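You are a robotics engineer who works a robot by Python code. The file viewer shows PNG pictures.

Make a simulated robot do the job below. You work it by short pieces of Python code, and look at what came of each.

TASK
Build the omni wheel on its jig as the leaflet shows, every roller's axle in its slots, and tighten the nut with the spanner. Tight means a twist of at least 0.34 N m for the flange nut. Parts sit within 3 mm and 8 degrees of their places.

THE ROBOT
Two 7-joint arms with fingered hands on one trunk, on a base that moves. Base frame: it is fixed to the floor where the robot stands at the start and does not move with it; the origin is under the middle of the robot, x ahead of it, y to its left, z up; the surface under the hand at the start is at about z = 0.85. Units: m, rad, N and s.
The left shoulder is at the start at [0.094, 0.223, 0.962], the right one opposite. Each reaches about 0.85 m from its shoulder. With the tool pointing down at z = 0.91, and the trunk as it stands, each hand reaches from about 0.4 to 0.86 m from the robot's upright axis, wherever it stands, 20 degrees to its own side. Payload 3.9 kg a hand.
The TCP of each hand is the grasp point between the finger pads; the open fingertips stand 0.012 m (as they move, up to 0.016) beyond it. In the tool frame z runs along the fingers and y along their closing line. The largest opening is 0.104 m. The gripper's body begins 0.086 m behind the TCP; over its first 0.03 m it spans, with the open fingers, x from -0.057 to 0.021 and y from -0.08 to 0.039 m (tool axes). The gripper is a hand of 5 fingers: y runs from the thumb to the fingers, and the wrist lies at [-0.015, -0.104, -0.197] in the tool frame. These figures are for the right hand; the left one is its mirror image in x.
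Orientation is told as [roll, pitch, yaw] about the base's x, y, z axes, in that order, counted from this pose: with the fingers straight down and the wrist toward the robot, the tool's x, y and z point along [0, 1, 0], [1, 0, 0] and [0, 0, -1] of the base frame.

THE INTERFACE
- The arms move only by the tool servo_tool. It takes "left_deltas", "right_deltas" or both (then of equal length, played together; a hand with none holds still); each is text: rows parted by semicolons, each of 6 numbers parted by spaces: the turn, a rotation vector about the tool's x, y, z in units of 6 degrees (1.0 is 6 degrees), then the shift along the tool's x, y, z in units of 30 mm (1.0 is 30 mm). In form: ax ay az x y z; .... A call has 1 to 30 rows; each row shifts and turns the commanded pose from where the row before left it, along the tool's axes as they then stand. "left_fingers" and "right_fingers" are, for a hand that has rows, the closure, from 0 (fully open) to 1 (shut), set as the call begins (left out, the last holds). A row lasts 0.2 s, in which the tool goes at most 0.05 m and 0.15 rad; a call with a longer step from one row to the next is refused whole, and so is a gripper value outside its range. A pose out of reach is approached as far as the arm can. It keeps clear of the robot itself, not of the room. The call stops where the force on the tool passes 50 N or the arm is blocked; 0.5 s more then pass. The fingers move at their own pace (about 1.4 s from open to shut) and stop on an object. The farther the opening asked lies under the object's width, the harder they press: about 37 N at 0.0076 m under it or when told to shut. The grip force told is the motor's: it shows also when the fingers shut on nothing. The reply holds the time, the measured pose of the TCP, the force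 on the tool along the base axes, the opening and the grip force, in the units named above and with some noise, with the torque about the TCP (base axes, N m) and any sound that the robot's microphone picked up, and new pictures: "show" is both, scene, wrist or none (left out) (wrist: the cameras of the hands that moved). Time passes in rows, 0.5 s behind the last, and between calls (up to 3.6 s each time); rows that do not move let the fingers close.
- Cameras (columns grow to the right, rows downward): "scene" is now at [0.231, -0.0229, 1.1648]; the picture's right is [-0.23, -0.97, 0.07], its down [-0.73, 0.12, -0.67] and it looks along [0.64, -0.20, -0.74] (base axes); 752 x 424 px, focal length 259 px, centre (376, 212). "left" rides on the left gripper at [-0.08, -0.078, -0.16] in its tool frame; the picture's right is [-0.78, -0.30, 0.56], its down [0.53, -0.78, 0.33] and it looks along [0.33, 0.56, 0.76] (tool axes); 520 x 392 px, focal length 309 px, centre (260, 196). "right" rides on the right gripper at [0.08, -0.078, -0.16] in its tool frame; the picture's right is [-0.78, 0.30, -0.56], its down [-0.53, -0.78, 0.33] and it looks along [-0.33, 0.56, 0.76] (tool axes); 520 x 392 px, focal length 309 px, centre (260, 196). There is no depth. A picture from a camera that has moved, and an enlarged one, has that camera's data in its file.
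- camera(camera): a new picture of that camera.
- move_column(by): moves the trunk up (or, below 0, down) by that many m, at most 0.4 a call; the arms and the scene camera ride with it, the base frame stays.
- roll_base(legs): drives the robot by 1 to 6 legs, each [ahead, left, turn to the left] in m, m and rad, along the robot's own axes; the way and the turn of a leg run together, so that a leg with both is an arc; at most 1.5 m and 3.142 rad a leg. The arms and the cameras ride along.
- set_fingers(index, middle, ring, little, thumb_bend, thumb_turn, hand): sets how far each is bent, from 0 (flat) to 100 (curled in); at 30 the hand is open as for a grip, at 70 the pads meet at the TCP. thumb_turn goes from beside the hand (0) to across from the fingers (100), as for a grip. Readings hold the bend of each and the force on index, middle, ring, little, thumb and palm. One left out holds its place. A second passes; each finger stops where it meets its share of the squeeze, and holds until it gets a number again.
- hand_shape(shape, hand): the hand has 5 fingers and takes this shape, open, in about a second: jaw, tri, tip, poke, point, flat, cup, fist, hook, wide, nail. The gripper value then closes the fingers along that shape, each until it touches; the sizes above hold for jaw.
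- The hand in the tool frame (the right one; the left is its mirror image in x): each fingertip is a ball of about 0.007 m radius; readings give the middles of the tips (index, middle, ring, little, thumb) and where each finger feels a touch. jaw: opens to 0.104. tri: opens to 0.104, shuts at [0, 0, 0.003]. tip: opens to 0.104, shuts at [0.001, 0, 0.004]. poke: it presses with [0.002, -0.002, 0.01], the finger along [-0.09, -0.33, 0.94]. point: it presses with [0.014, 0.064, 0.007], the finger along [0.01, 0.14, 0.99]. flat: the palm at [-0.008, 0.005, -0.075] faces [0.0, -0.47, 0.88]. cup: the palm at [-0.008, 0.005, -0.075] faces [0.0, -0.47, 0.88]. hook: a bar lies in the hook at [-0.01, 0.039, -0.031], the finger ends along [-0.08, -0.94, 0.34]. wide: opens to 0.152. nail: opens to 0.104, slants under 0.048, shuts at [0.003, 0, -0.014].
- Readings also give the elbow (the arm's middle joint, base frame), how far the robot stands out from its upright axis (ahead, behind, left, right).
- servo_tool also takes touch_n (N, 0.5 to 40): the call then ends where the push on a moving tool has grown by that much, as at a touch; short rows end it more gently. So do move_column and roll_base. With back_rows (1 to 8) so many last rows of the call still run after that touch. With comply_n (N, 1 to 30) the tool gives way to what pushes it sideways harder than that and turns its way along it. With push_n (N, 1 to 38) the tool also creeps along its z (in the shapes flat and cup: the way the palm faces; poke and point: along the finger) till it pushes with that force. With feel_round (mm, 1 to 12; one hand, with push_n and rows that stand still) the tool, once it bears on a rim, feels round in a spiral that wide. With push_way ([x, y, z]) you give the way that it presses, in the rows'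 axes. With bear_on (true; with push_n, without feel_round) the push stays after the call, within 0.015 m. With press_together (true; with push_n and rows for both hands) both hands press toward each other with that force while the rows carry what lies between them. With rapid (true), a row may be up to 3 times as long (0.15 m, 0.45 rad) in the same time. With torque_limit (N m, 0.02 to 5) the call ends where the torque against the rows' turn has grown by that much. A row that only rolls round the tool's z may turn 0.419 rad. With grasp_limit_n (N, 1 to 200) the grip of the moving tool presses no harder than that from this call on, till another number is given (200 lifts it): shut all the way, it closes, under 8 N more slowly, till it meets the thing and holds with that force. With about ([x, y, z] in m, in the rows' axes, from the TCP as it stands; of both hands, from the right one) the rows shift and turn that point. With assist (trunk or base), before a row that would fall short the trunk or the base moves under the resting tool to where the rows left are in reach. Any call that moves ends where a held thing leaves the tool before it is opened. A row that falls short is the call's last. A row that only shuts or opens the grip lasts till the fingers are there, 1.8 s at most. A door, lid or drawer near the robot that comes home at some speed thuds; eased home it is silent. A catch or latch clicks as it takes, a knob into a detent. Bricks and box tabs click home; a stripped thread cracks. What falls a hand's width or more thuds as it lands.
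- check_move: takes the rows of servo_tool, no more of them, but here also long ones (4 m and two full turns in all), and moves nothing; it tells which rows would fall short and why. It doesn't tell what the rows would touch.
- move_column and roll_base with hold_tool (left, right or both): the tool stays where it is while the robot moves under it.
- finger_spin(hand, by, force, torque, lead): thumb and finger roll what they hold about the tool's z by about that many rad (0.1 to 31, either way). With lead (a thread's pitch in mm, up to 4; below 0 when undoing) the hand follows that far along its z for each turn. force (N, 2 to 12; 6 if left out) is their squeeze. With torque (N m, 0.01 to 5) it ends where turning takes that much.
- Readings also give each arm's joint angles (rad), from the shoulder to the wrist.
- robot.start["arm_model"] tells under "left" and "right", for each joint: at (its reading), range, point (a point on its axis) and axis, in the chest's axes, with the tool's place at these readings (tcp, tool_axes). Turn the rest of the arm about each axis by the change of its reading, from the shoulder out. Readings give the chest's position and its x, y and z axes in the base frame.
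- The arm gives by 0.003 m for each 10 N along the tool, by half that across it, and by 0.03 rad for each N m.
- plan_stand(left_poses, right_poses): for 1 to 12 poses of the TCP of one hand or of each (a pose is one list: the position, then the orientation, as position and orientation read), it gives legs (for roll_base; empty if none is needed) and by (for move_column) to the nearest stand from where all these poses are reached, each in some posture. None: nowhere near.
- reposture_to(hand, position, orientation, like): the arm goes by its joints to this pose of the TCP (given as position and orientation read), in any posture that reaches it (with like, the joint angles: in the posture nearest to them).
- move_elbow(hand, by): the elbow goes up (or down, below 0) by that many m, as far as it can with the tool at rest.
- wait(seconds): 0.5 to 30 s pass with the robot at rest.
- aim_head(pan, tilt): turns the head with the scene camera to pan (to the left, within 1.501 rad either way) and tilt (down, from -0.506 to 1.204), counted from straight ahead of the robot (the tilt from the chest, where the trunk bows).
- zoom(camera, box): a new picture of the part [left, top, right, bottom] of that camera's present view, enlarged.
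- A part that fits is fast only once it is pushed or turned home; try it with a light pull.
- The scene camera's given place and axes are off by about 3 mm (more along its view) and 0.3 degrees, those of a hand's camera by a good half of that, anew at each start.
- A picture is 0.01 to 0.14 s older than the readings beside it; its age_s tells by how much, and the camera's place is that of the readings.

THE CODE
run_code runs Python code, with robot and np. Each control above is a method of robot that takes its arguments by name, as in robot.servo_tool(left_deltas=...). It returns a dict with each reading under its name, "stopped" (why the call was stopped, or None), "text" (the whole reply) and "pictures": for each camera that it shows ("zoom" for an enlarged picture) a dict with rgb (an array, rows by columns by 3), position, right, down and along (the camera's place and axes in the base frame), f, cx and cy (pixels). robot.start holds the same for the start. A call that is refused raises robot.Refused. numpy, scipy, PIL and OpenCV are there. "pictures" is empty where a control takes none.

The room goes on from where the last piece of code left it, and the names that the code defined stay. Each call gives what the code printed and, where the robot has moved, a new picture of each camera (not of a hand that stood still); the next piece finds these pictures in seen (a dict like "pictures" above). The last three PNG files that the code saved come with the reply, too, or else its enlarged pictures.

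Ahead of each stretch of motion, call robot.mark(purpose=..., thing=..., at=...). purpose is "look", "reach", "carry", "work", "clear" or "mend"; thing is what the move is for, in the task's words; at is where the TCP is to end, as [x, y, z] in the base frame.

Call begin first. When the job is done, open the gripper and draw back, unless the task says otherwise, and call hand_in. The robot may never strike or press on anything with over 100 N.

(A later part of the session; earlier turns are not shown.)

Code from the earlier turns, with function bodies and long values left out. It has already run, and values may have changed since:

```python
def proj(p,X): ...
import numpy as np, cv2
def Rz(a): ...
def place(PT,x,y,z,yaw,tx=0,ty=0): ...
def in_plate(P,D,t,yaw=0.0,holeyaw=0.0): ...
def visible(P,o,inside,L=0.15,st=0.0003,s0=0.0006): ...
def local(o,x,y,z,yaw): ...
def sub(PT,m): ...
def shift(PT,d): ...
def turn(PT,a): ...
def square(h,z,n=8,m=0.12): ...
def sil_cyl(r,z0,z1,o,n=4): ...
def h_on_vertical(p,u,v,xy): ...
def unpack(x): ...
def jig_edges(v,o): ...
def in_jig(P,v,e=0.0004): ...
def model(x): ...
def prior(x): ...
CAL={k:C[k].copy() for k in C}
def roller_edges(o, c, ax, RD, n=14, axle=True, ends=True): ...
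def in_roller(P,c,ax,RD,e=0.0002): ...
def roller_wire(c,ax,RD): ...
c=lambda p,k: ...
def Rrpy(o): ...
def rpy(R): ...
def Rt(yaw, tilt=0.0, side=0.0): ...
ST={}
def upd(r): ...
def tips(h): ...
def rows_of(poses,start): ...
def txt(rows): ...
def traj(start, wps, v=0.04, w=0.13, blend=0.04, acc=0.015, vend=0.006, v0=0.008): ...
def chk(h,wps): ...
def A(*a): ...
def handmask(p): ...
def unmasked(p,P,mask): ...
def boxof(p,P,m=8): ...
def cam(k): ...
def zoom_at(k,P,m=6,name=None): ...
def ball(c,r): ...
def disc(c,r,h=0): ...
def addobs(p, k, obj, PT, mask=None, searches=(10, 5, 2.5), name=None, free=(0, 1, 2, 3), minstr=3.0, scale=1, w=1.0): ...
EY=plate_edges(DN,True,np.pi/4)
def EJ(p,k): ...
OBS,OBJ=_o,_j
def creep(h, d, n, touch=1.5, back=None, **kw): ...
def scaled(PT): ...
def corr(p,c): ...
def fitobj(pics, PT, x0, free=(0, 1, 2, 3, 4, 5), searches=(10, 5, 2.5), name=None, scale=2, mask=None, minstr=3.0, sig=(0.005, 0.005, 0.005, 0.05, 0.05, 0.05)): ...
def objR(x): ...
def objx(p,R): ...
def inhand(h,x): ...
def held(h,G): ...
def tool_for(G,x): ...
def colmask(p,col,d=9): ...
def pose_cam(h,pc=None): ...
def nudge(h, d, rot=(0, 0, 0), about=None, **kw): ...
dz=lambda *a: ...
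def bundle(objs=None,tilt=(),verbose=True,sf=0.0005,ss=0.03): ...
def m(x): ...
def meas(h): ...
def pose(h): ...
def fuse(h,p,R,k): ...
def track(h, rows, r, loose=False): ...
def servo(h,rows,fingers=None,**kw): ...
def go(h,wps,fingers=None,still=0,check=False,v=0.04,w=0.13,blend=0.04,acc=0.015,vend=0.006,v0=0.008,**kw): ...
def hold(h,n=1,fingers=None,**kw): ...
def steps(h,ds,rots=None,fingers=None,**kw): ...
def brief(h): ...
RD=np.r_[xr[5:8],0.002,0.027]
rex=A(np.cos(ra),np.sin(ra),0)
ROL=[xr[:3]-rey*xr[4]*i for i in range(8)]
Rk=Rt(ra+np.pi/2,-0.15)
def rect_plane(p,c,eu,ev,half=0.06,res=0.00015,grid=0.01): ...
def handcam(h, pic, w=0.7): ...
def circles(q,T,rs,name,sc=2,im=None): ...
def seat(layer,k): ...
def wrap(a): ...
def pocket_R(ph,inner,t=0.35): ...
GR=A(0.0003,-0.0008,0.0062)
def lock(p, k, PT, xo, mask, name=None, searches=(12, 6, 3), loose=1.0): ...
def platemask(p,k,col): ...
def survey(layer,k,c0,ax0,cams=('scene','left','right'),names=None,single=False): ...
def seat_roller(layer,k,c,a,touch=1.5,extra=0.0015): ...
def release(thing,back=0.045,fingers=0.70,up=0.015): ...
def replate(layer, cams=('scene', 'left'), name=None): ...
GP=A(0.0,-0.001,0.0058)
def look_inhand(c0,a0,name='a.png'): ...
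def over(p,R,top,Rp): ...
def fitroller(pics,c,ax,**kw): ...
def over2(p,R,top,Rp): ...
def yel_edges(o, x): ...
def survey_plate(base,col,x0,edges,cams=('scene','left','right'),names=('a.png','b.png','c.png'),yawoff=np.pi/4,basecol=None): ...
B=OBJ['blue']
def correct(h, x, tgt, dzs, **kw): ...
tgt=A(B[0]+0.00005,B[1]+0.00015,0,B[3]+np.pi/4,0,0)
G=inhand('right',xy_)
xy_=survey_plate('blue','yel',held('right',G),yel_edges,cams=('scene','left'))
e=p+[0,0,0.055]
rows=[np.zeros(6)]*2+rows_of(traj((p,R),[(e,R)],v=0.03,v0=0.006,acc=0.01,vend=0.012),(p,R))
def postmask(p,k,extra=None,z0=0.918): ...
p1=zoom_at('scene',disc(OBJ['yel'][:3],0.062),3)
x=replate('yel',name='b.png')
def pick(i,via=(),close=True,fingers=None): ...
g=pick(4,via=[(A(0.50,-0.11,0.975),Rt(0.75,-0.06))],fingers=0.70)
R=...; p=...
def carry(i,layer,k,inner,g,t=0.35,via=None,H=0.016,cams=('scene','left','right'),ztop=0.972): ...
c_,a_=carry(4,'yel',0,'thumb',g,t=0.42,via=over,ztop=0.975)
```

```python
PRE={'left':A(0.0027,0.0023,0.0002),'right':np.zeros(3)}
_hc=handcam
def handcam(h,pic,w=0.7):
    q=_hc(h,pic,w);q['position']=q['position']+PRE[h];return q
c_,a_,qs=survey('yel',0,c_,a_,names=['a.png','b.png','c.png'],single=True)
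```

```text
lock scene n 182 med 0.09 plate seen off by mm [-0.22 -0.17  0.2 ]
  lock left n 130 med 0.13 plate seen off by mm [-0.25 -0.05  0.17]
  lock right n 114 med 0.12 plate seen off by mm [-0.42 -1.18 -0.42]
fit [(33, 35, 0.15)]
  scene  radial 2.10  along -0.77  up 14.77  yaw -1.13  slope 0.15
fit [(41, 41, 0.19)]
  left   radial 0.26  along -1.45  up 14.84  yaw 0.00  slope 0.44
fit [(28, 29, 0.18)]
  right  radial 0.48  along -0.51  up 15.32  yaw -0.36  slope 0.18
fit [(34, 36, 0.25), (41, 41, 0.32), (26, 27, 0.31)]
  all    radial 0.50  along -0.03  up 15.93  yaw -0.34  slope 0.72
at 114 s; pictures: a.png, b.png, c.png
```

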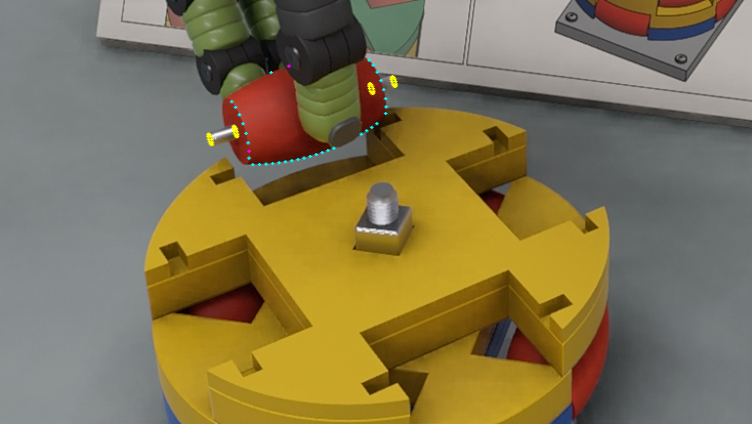

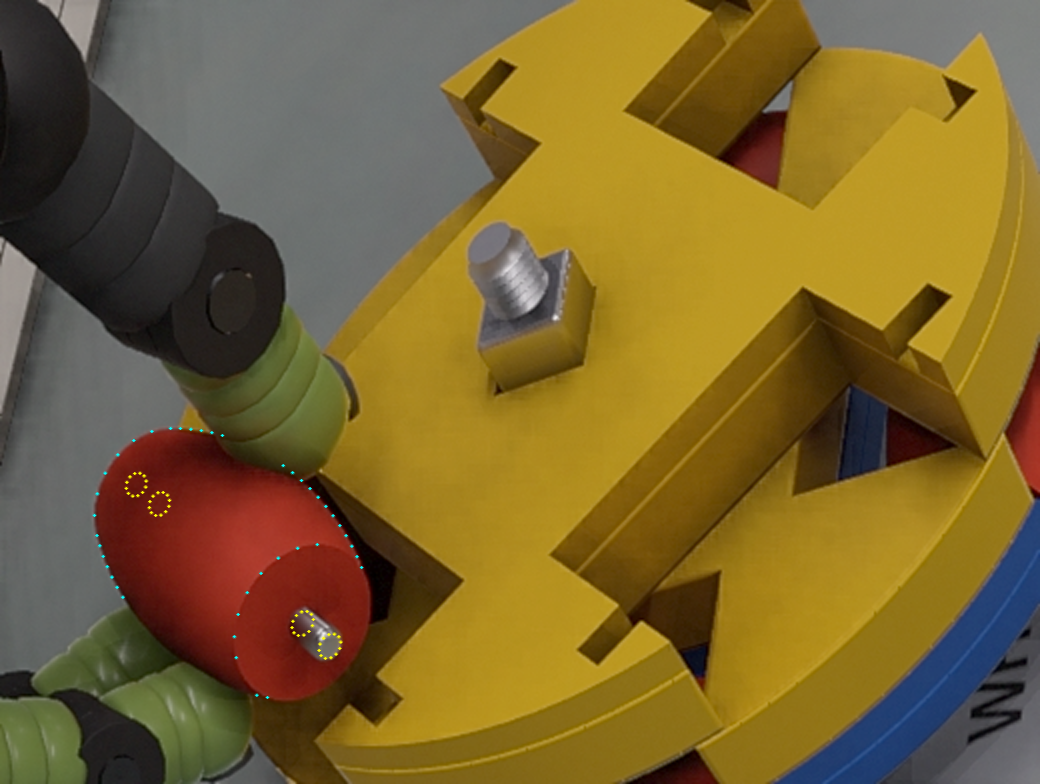

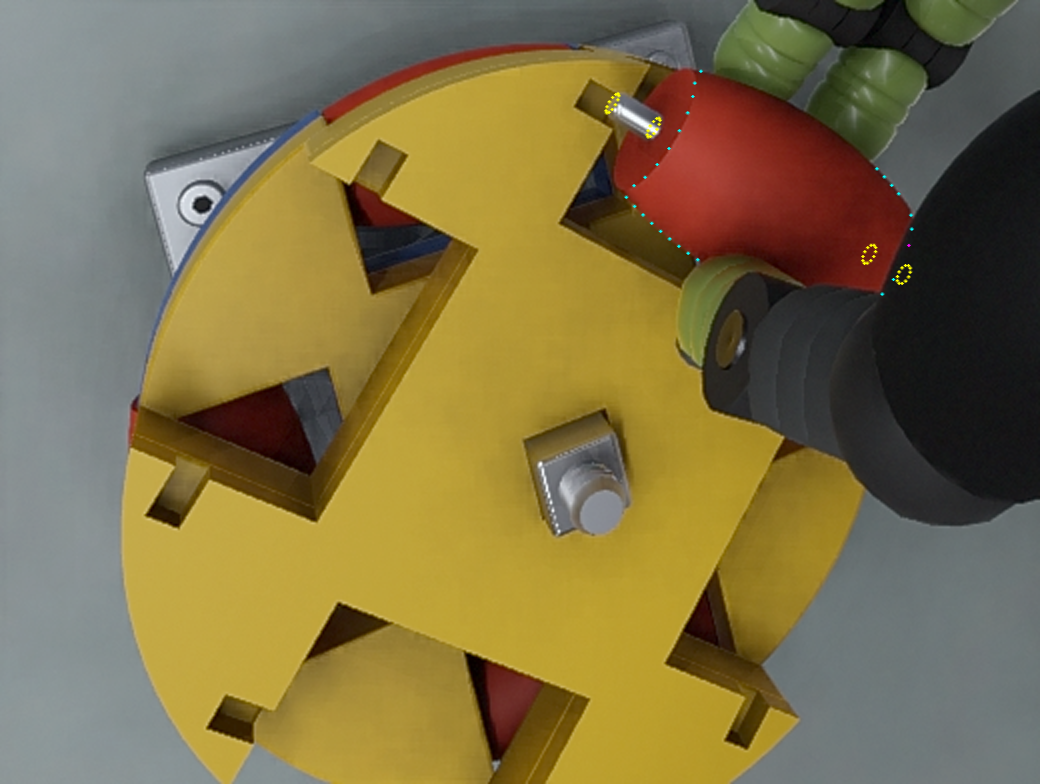

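```python
RD[:3]*=0.997
s,rad,ph=seat('yel',0);tan=A(-rad[1],rad[0],0)
c_=s+rad*0.0005+tan*(-0.0002)+[0,0,0.0157];a_=Rz(np.radians(-0.3))@tan
r=seat_roller('yel',0,c_,a_)
c_,a_,qs=survey('yel',0,s+[0,0,0.0015],tan,names=['a.png','b.png','c.png'])
```

```text
right t 116.3 pos [0.6241 0.0081 0.921 ] ori [-0.012  0.421  0.413] F [0.  0.3 0.8] T [0.02 0.02 0.05] w 0.0187 gf 6.1 ff [3.2 2.9 0.  0.  7.1 0. ] stop stopped in row 9 (right hand): the force on the tool changed by as much as was asked; the commanded pose now lies on the row's line, as far along as the tool got
    ['right_touch: [[0.0075, 0.01, 0.0049], [-0.008, 0.0113, 0.0042], -, -, [0.0002, -0.014, 0.0039]]']
  planned drop 17.20000000000005 read 15.199661086971794
  lock scene n 174 med 0.10 plate seen off by mm [ 0.03  0.05 -0.04]
  lock left n 116 med 0.15 plate seen off by mm [-0.19 -0.01  0.09]
  lock right n 96 med 0.13 plate seen off by mm [-1.5  -0.8  -0.86]
fit [(14, 15, 0.34), (39, 39, 0.34), (24, 28, 0.19)]
  all    radial 0.46  along 1.02  up 1.68  yaw 0.00  slope -0.63
at 116 s; pictures: scene, right, a.png, b.png, c.png
```

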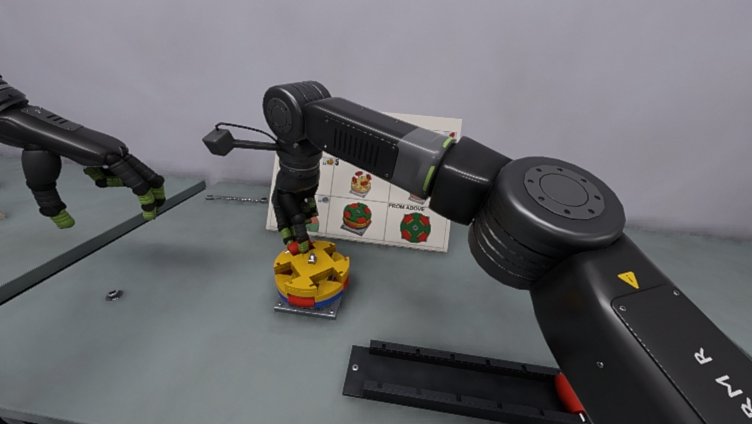

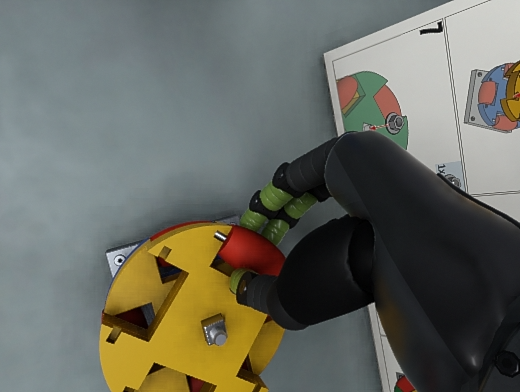

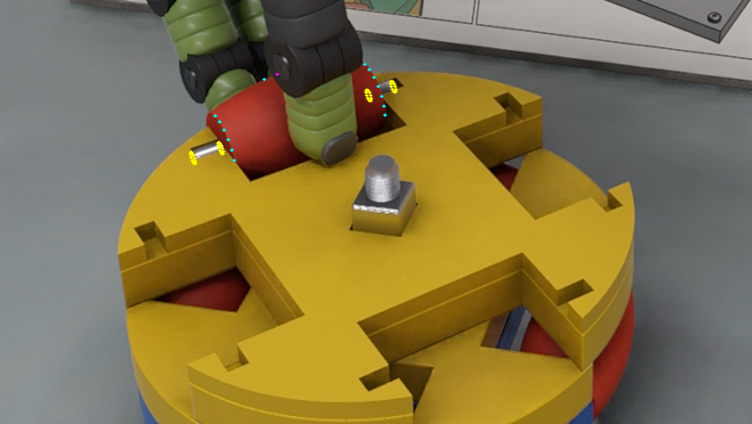

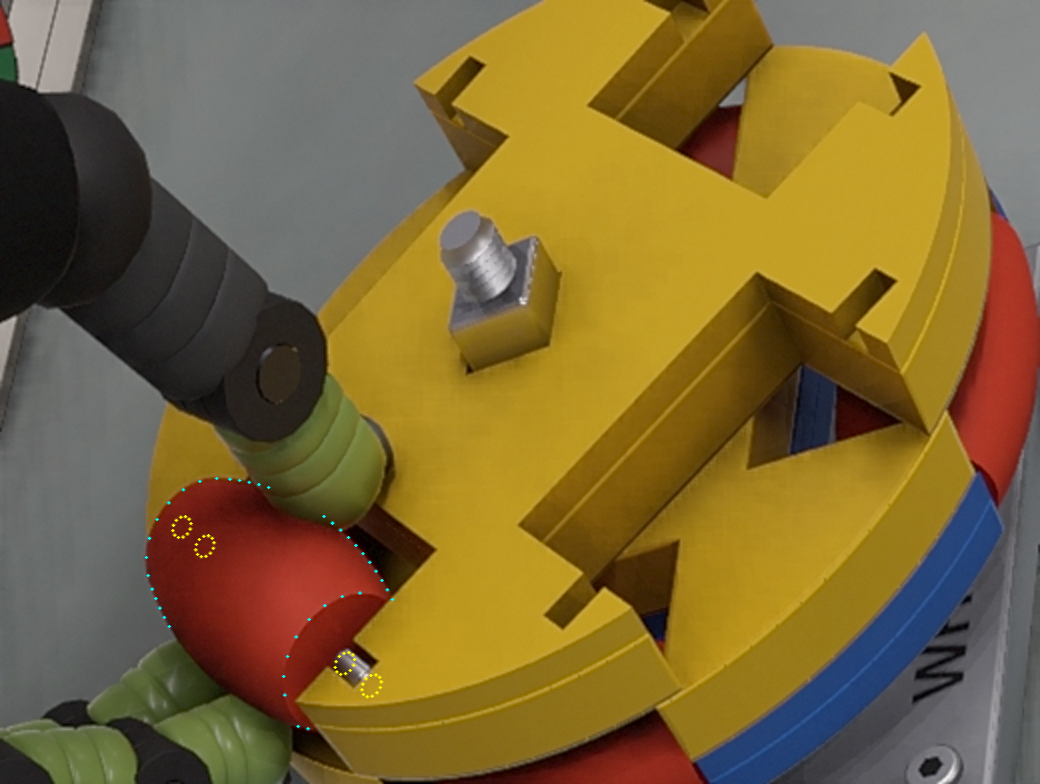

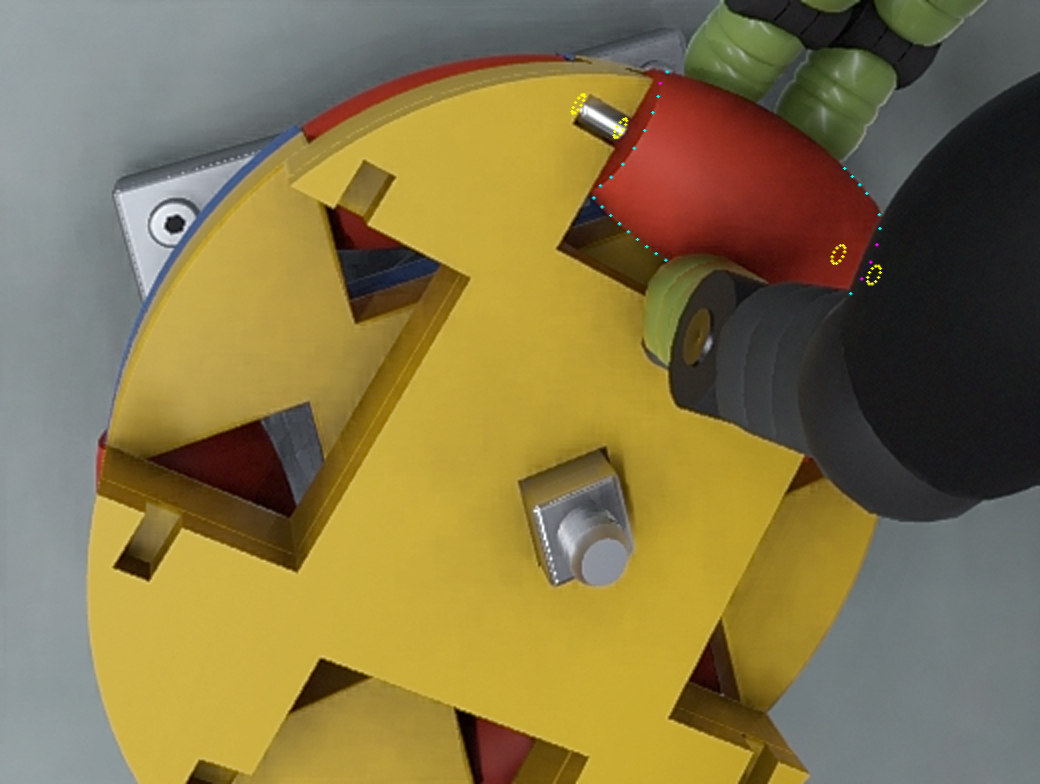

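```python
def finish(n,layer,k,a,cams=('scene','left'),up=0.02,plate=True):
    r=release('roller %d'%n,up=up)
    if plate: x=replate(layer);OBJ[layer][:2]=x[:2]
    c,a,qs=survey(layer,k,seat(layer,k)[0],a,cams=cams,names=['b.png','c.png'])
    assert abs(c[2]-seat(layer,k)[0][2])<0.001
GP=A(0,-0.001,0.0063)
finish(5,'yel',0,a_)
g=pick(5,via=[(A(0.50,-0.13,0.985),Rt(0.8,-0.28))])
```

```text
right t 119.0 pos [0.6409 0.0171 0.9845] ori [-0.013  0.42   0.416] F [-1.   0.  -0.6] T [ 0.    0.01 -0.02] w 0.0293 gf 0.0 ff [0.  0.1 0.1 0.  0.  0.1] stop None
fit [(171, 171, 0.1)]
  plate moved mm [-0.04 -0.03] deg 0.10
  lock scene n 169 med 0.10 plate seen off by mm [-0.05 -0.03  0.03]
  lock left n 136 med 0.21 plate seen off by mm [-0.17 -0.13  0.11]
fit [(35, 36, 0.21), (58, 58, 0.21)]
  all    radial -0.13  along 0.73  up 0.01  yaw -0.33  slope -0.45
right t 123.1 pos [ 0.3452 -0.3112  0.8739] ori [0.006 0.146 1.221] F [ 0.4  0.7 -0.2] T [0.02 0.03 0.  ] w 0.0293 gf 0.0 ff [0.  0.1 0.  0.1 0.  0. ] stop None
    rows 16 read off mm [ 1.7 -2.2 -2.2] deg [0.33 0.24 0.24]
right t 124.2 pos [ 0.3453 -0.311   0.8738] ori [0.004 0.147 1.217] F [-0.5  0.8  0.3] T [-0.02 -0.01  0.03] w 0.0213 gf 5.9 ff [3.8 2.7 0.  0.  5.8 0.1] stop None
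    ['right_touch: [[0.0097, 0.0131, 0.0055], [-0.0071, 0.0118, 0.0042], -, -, [-0.0002, -0.0135, 0.0021]]']
fit [(31, 32, 0.26)]
  in tool (hand cam) [ 1.94 -0.69  1.37] [-1.      0.0047 -0.0076]
at 124 s; pictures: scene, right, b.png, c.png, a.png
```

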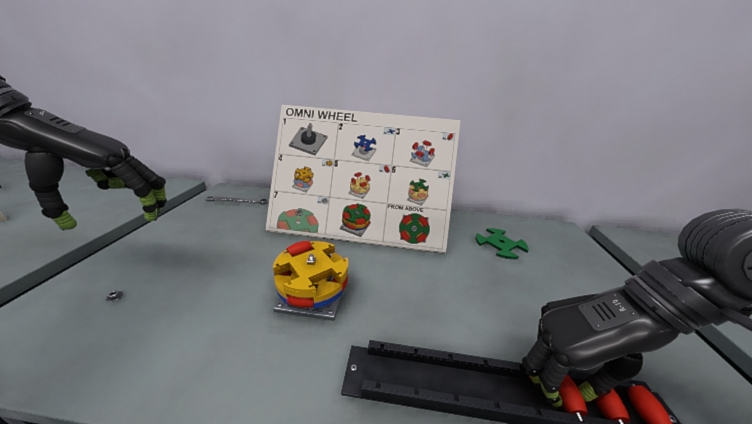

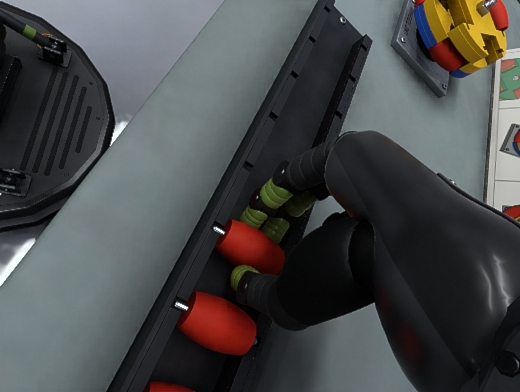

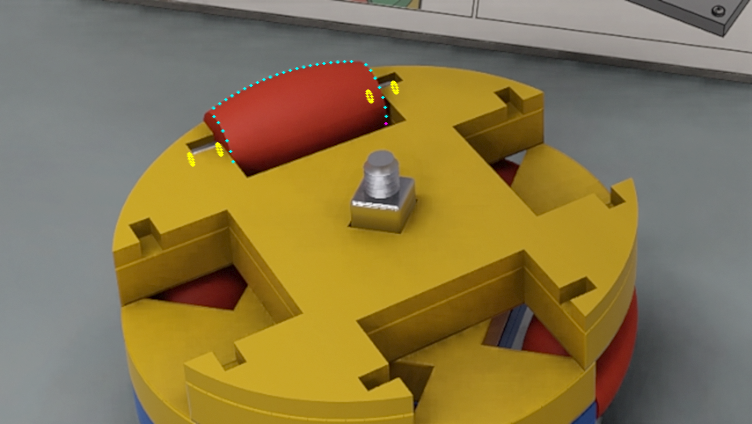

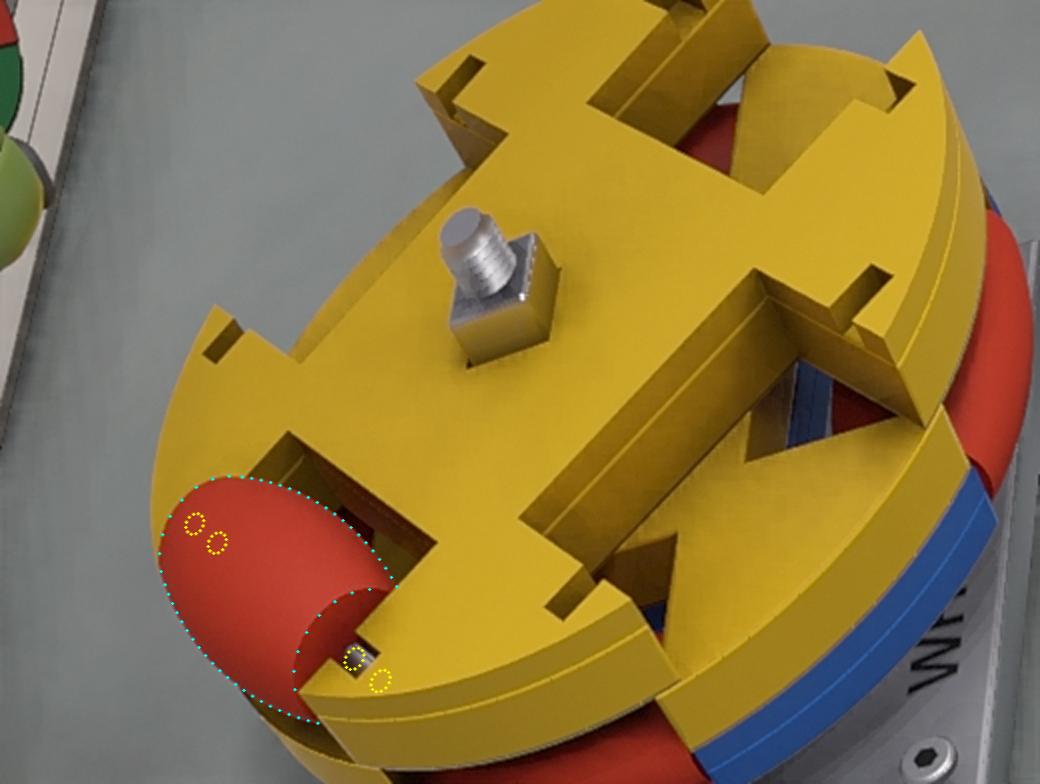

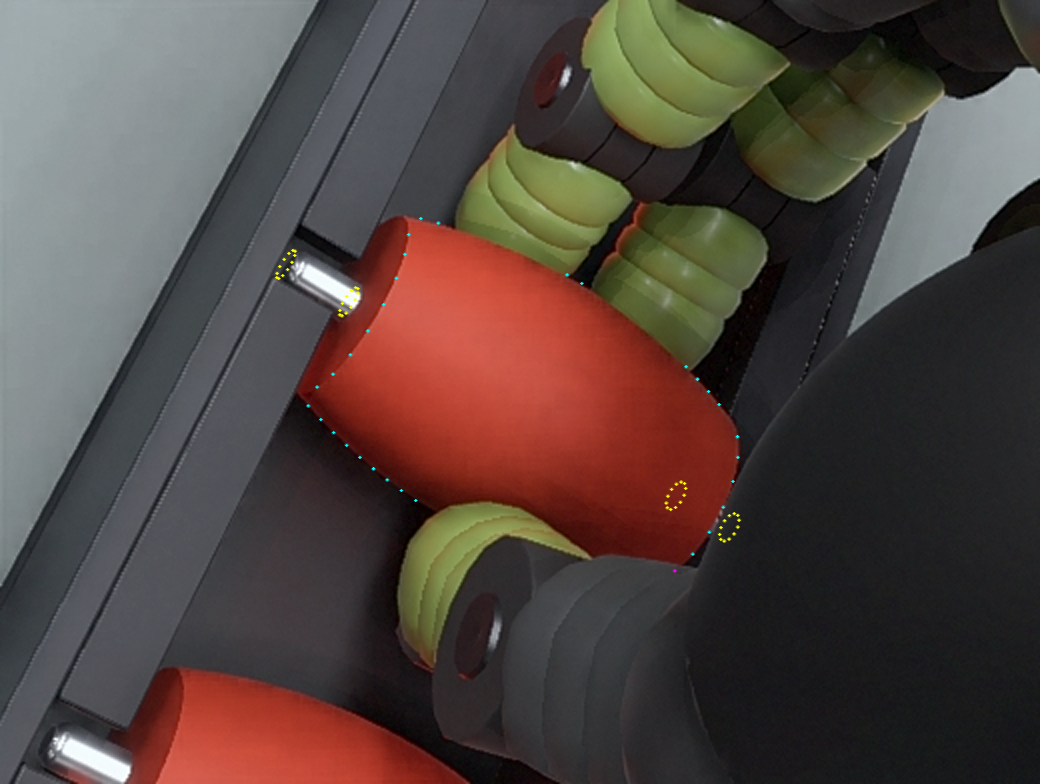

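```python
g=(A(0.0012,0,0.002),g[1])
c_,a_=carry(5,'yel',1,'thumb',g,t=0.46,via=over,ztop=0.972)
```

```text
right t 128.7 pos [0.5617 0.0291 0.9343] ori [-0.011  0.459  1.98 ] F [0.  0.4 0.5] T [0.01 0.02 0.05] w 0.0203 gf 6.1 ff [3.5 2.2 0.  0.1 5.7 0. ] stop None
    ['right_touch: [[0.0086, 0.0119, 0.0052], [-0.0062, 0.0112, 0.0031], -, -, [0.0001, -0.0126, 0.0017]]']
    rows 17 read off mm [-0.1 -0.9 -0.2] deg [ 0.09 -0.08 -0.15]
  lock scene n 143 med 0.13 plate seen off by mm [ 0.04  0.07 -0.07]
  lock left n 23 med 0.22 plate seen off by mm [-0.24 -0.64 -0.47]
  lock right n 119 med 0.14 plate seen off by mm [-0.61  1.75 -1.04]
fit [(39, 39, 0.39)]
  scene  radial -0.87  along 3.62  up 18.80  yaw -0.06  slope -0.37
fit [(3, 3, 0.11)]
  left   radial 0.03  along 1.74  up 16.22  yaw 0.05  slope 0.00
fit [(28, 29, 0.33)]
  right  radial -1.94  along 1.60  up 18.59  yaw 0.28  slope -0.13
fit [(39, 39, 0.85), (2, 2, 0.11), (29, 30, 0.34)]
  all    radial -1.96  along 0.40  up 15.55  yaw 0.74  slope -0.66
  in tool [ 1.47 -1.75  3.36] [ 0.9996 -0.025   0.016 ]
at 129 s; pictures: scene, right, a.png, b.png, c.png
```

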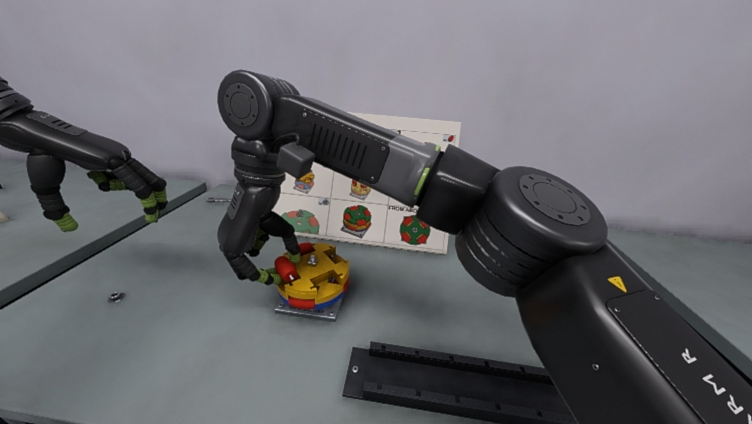

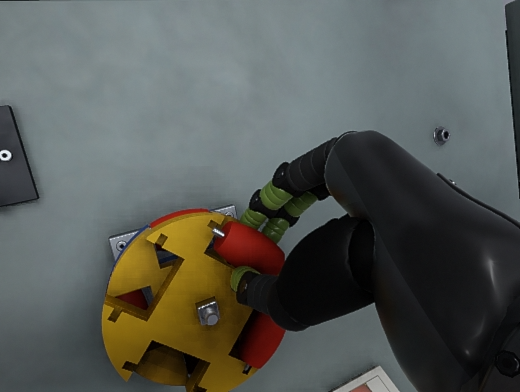

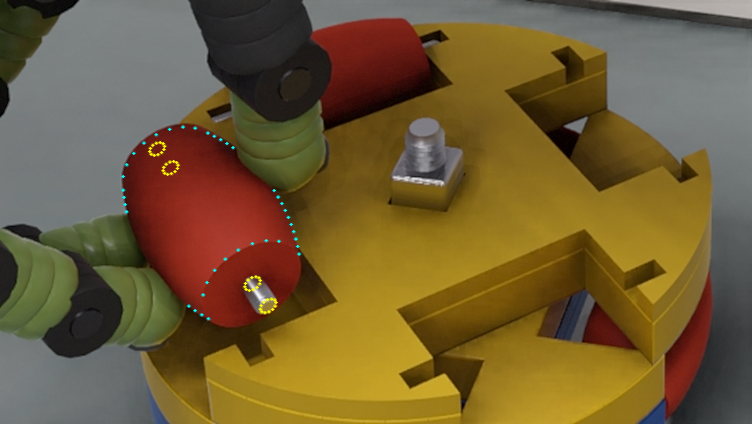

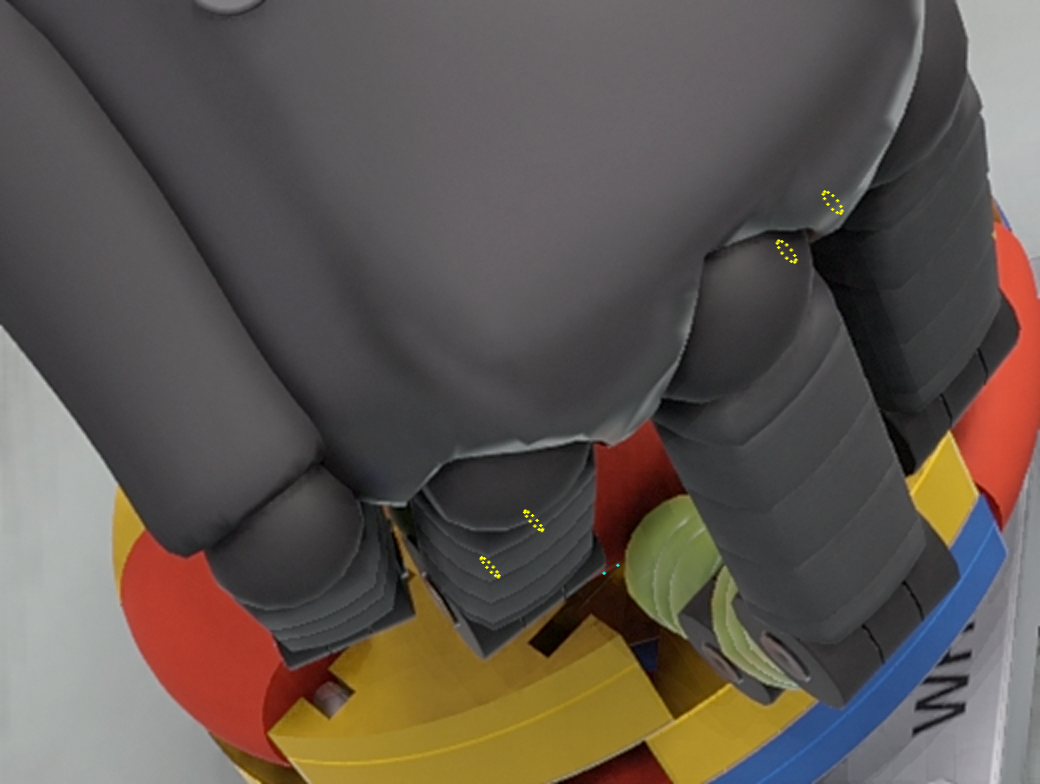

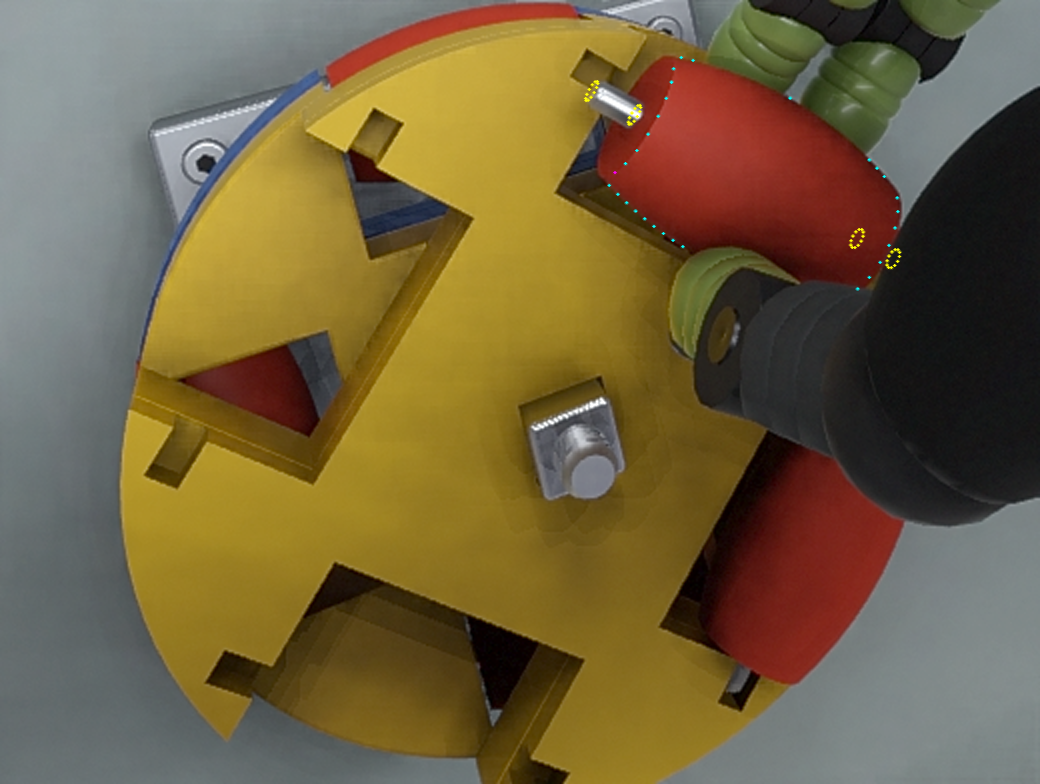

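```python
RD[:3]=[0.0130,0.0095,0.0200]
c1,a1,qs=survey('yel',1,c_,a_,cams=('scene','right'),single=True)
RD[:3]=[0.0131,0.0096,0.0201]
c2,a2,qs=survey('yel',1,c_,a_,cams=('scene','right'),single=True,names=['a.png','b.png'])
RD[:3]=[0.0130,0.0095,0.0200]
```

```text
lock scene n 144 med 0.13 plate seen off by mm [ 0.09  0.08 -0.11]
  lock right n 120 med 0.12 plate seen off by mm [-0.61  1.74 -1.04]
fit [(39, 39, 0.52)]
  scene  radial -1.35  along 2.32  up 17.47  yaw 0.34  slope -1.30
fit [(28, 29, 0.22)]
  right  radial -1.99  along 0.97  up 17.37  yaw 0.45  slope -0.78
fit [(39, 39, 0.4), (28, 29, 0.29)]
  all    radial -1.98  along 0.22  up 15.78  yaw 0.58  slope -1.53
  lock scene n 143 med 0.13 plate seen off by mm [ 0.08  0.08 -0.11]
  lock right n 119 med 0.13 plate seen off by mm [-0.61  1.74 -1.06]
fit [(39, 39, 0.39)]
  scene  radial -2.02  along -0.01  up 15.53  yaw 0.25  slope -1.11
fit [(29, 29, 0.29)]
  right  radial -1.98  along 0.43  up 16.01  yaw 0.48  slope -0.77
fit [(39, 39, 0.52), (28, 29, 0.2)]
  all    radial -2.03  along 0.08  up 15.51  yaw 0.44  slope -1.40
at 129 s; pictures: a.png, b.png
```

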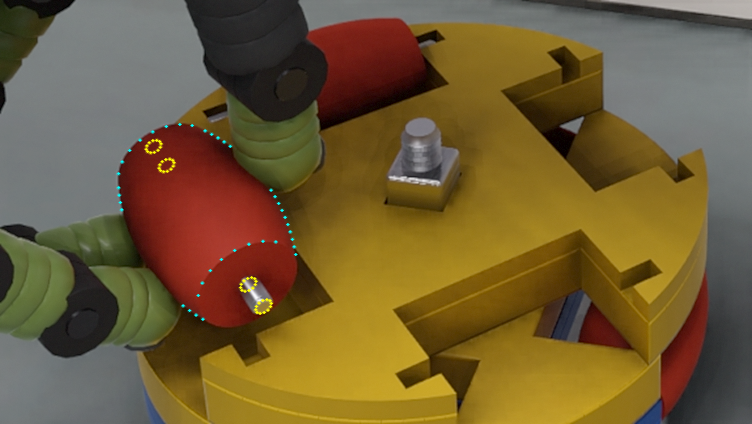

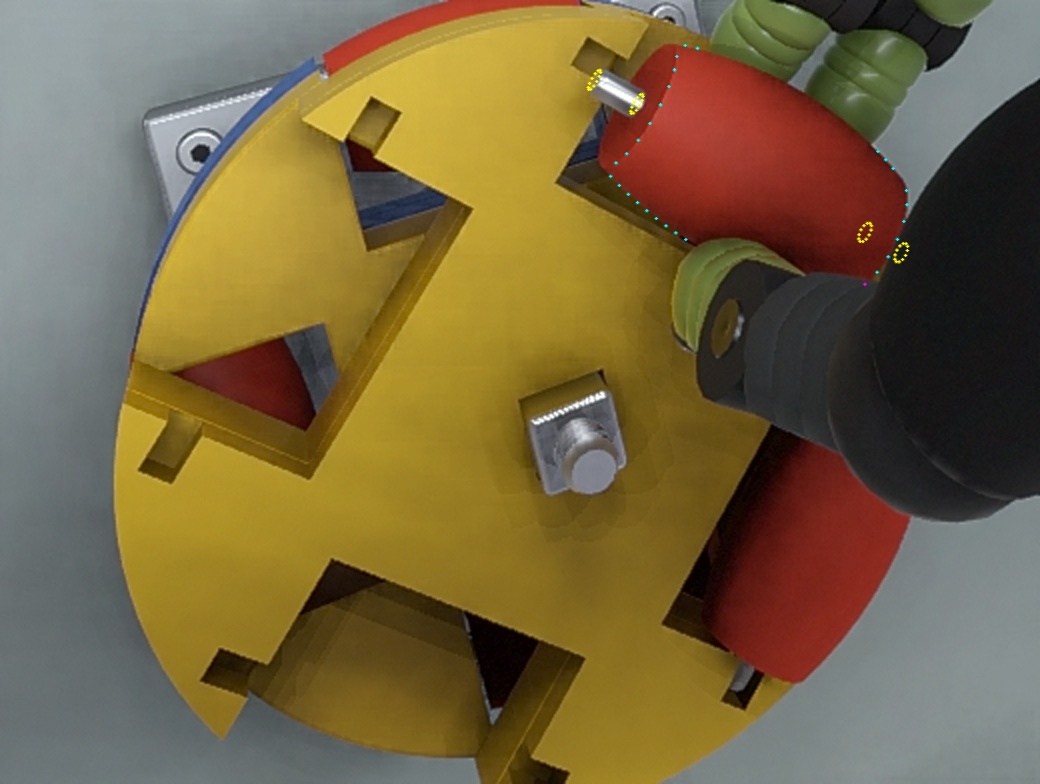

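```python
r=seat_roller('yel',1,(c1+c2)/2,(a1+a2)/np.linalg.norm(a1+a2))
s,rad,ph=seat('yel',1);tan=A(-rad[1],rad[0],0)
c_,a_,qs=survey('yel',1,s+[0,0,0.002],tan,cams=('scene','right'),names=['a.png','b.png'])
```

```text
right t 131.0 pos [0.5606 0.0307 0.9213] ori [0.023 0.461 1.989] F [0.2 1.1 1.5] T [0.06 0.   0.01] w 0.0198 gf 5.8 ff [3.5 3.5 0.  0.  5.7 0. ] stop stopped in row 9 (right hand): the force on the tool changed by as much as was asked; the commanded pose now lies on the row's line, as far along as the tool got
    ['right_touch: [[0.009, 0.0121, 0.0042], [-0.01, 0.0134, 0.0075], -, -, [-0.0004, -0.0131, 0.0024]]']
  planned drop 17.146273232514552 read 13.198193119247748
  lock scene n 144 med 0.15 plate seen off by mm [ 0.12  0.04 -0.17]
  lock right n 103 med 0.10 plate seen off by mm [-0.07  0.94 -0.42]
fit [(39, 39, 0.28), (24, 28, 0.3)]
  all    radial -0.03  along 0.67  up 1.86  yaw -0.75  slope 0.43
at 131 s; pictures: scene, right, a.png, b.png
```

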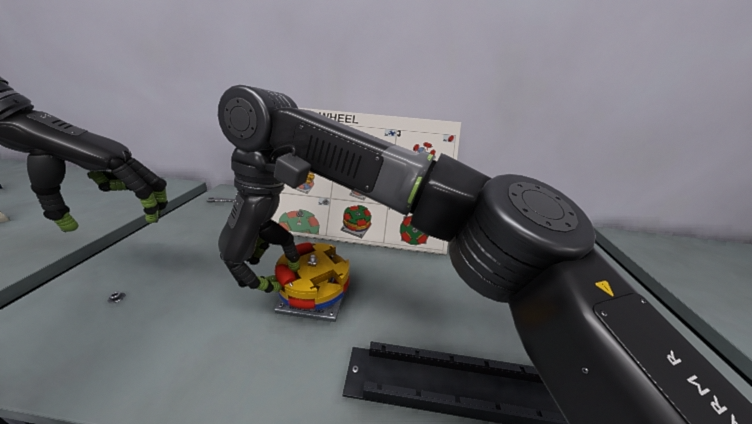

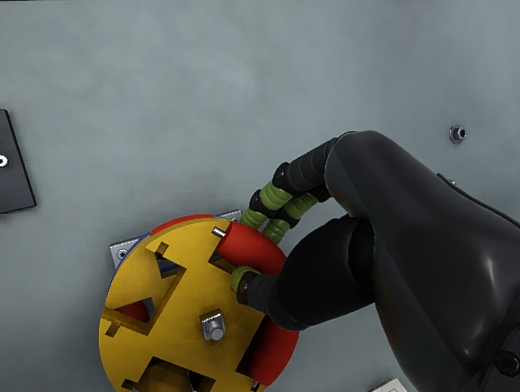

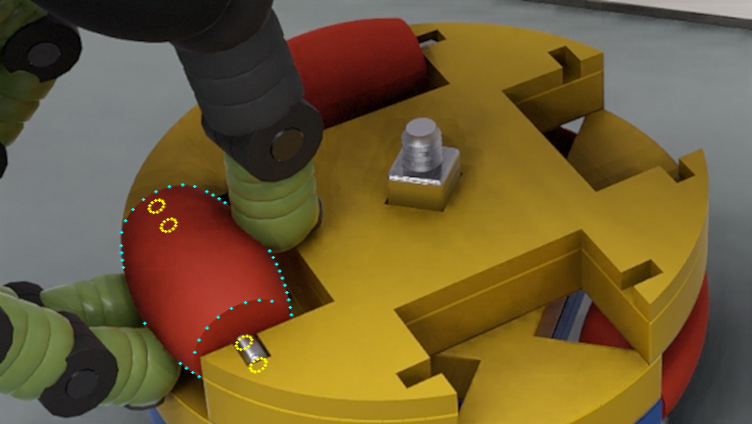

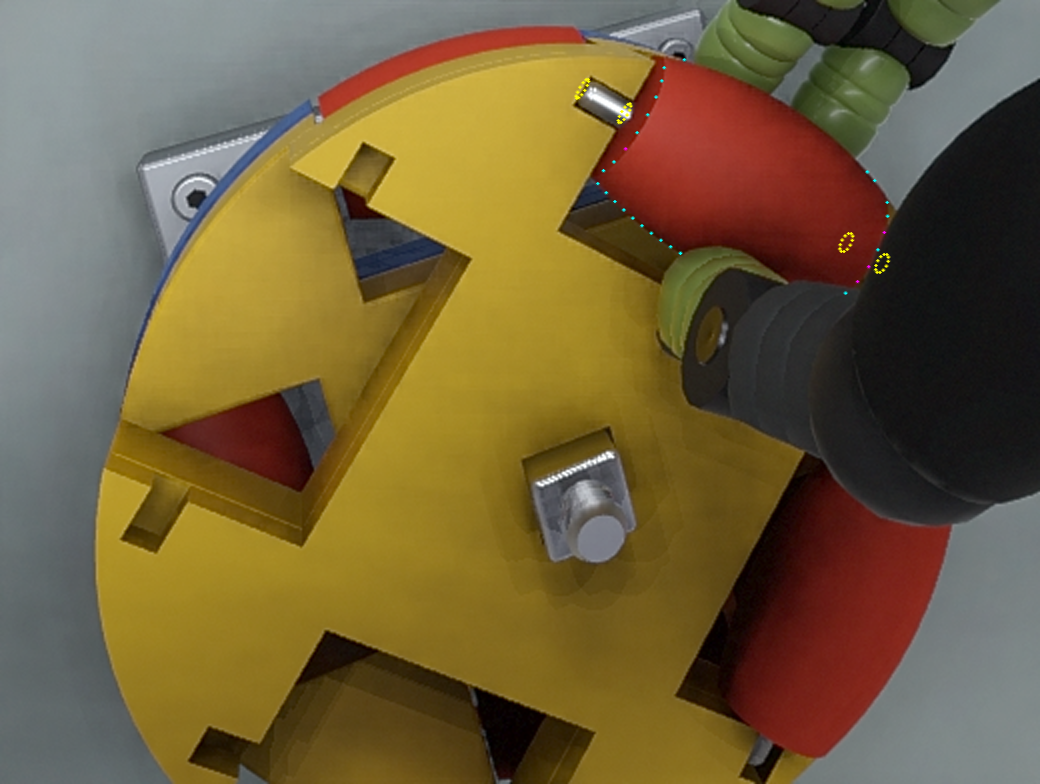

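```python
def pick(i,via=(),fingers=None,dz=0.0):
    e=ROL[i]-Rk@GP+[0,0,dz];robot.mark(purpose='reach',thing='roller %d'%(i+1),at=e.tolist())
    r=go('right',list(via)+[(e-Rk[:,2]*0.065,Rk),(e,Rk)],fingers=fingers,v=0.04,vend=0.002,acc=0.008,blend=0.03,v0=0.012)
    ff=np.array(ST['right_finger forces'])
    if r['stopped'] or ff.max()>0.6: print('TOUCH before closing');return False
    g0=look_inhand(ROL[i],rex,None)[0];p,R=meas('right');g1=R.T@(ROL[i]-p);gm=(g0+g1)/2;d=R@(gm-A(0,-0.0007,0.006));print('  trim',d*1000)
    r=steps('right',[d,(0,0,0)],fingers=1.0,grasp_limit_n=6)
    return look_inhand(ROL[i],rex)
finish(6,'yel',1,a_,cams=('scene','right'))
g=pick(6,via=[(A(0.46,-0.13,0.99),Rt(1.6,-0.3))],dz=0.001)
```

```text
right t 133.7 pos [0.5526 0.0504 0.9822] ori [0.023 0.461 1.989] F [-0.3  0.1 -1. ] T [ 0.01 -0.02  0.02] w 0.0324 gf 0.0 ff [0.1 0.  0.  0.  0.  0. ] stop None
fit [(158, 158, 0.16)]
  plate moved mm [0.03 0.  ] deg -0.03
  lock scene n 158 med 0.16 plate seen off by mm [-0.06 -0.07  0.06]
  lock right n 143 med 0.14 plate seen off by mm [-0.16  1.34 -0.69]
fit [(60, 60, 0.18), (57, 57, 0.28)]
  all    radial 0.02  along 0.50  up 0.22  yaw -0.16  slope 0.02
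right t 138.2 pos [ 0.3279 -0.3521  0.8774] ori [-0.001  0.147  1.215] F [1.2 0.2 0.3] T [-0.03  0.02  0.  ] w 0.0324 gf 0.0 ff [0.  0.1 0.1 0.  0.  0. ] stop None
    rows 18 read off mm [ 0.4  0.2 -0.4] deg [ 0.14 -0.11 -0.04]
fit [(54, 54, 0.11)]
  in tool (hand cam) [ 0.25 -0.98  4.71] [-1.     -0.001   0.0004]
  trim [-0.3961 -0.2607  0.2556]
right t 139.7 pos [ 0.3279 -0.3526  0.8756] ori [-0.001  0.147  1.215] F [ 1.4  0.7 -0.3] T [ 0.01 -0.03 -0.01] w 0.0202 gf 5.8 ff [3.2 2.6 0.1 0.  5.6 0.1] stop None
    ['right_touch: [[0.009, 0.0125, 0.0049], [-0.0077, 0.0109, 0.0057], -, -, [-0.0001, -0.0127, 0.0039]]']
fit [(32, 32, 0.19)]
  in tool (hand cam) [ 0.31 -0.17  4.55] [-0.9998  0.0212 -0.0021]
at 140 s; pictures: scene, right, b.png, c.png, a.png
```

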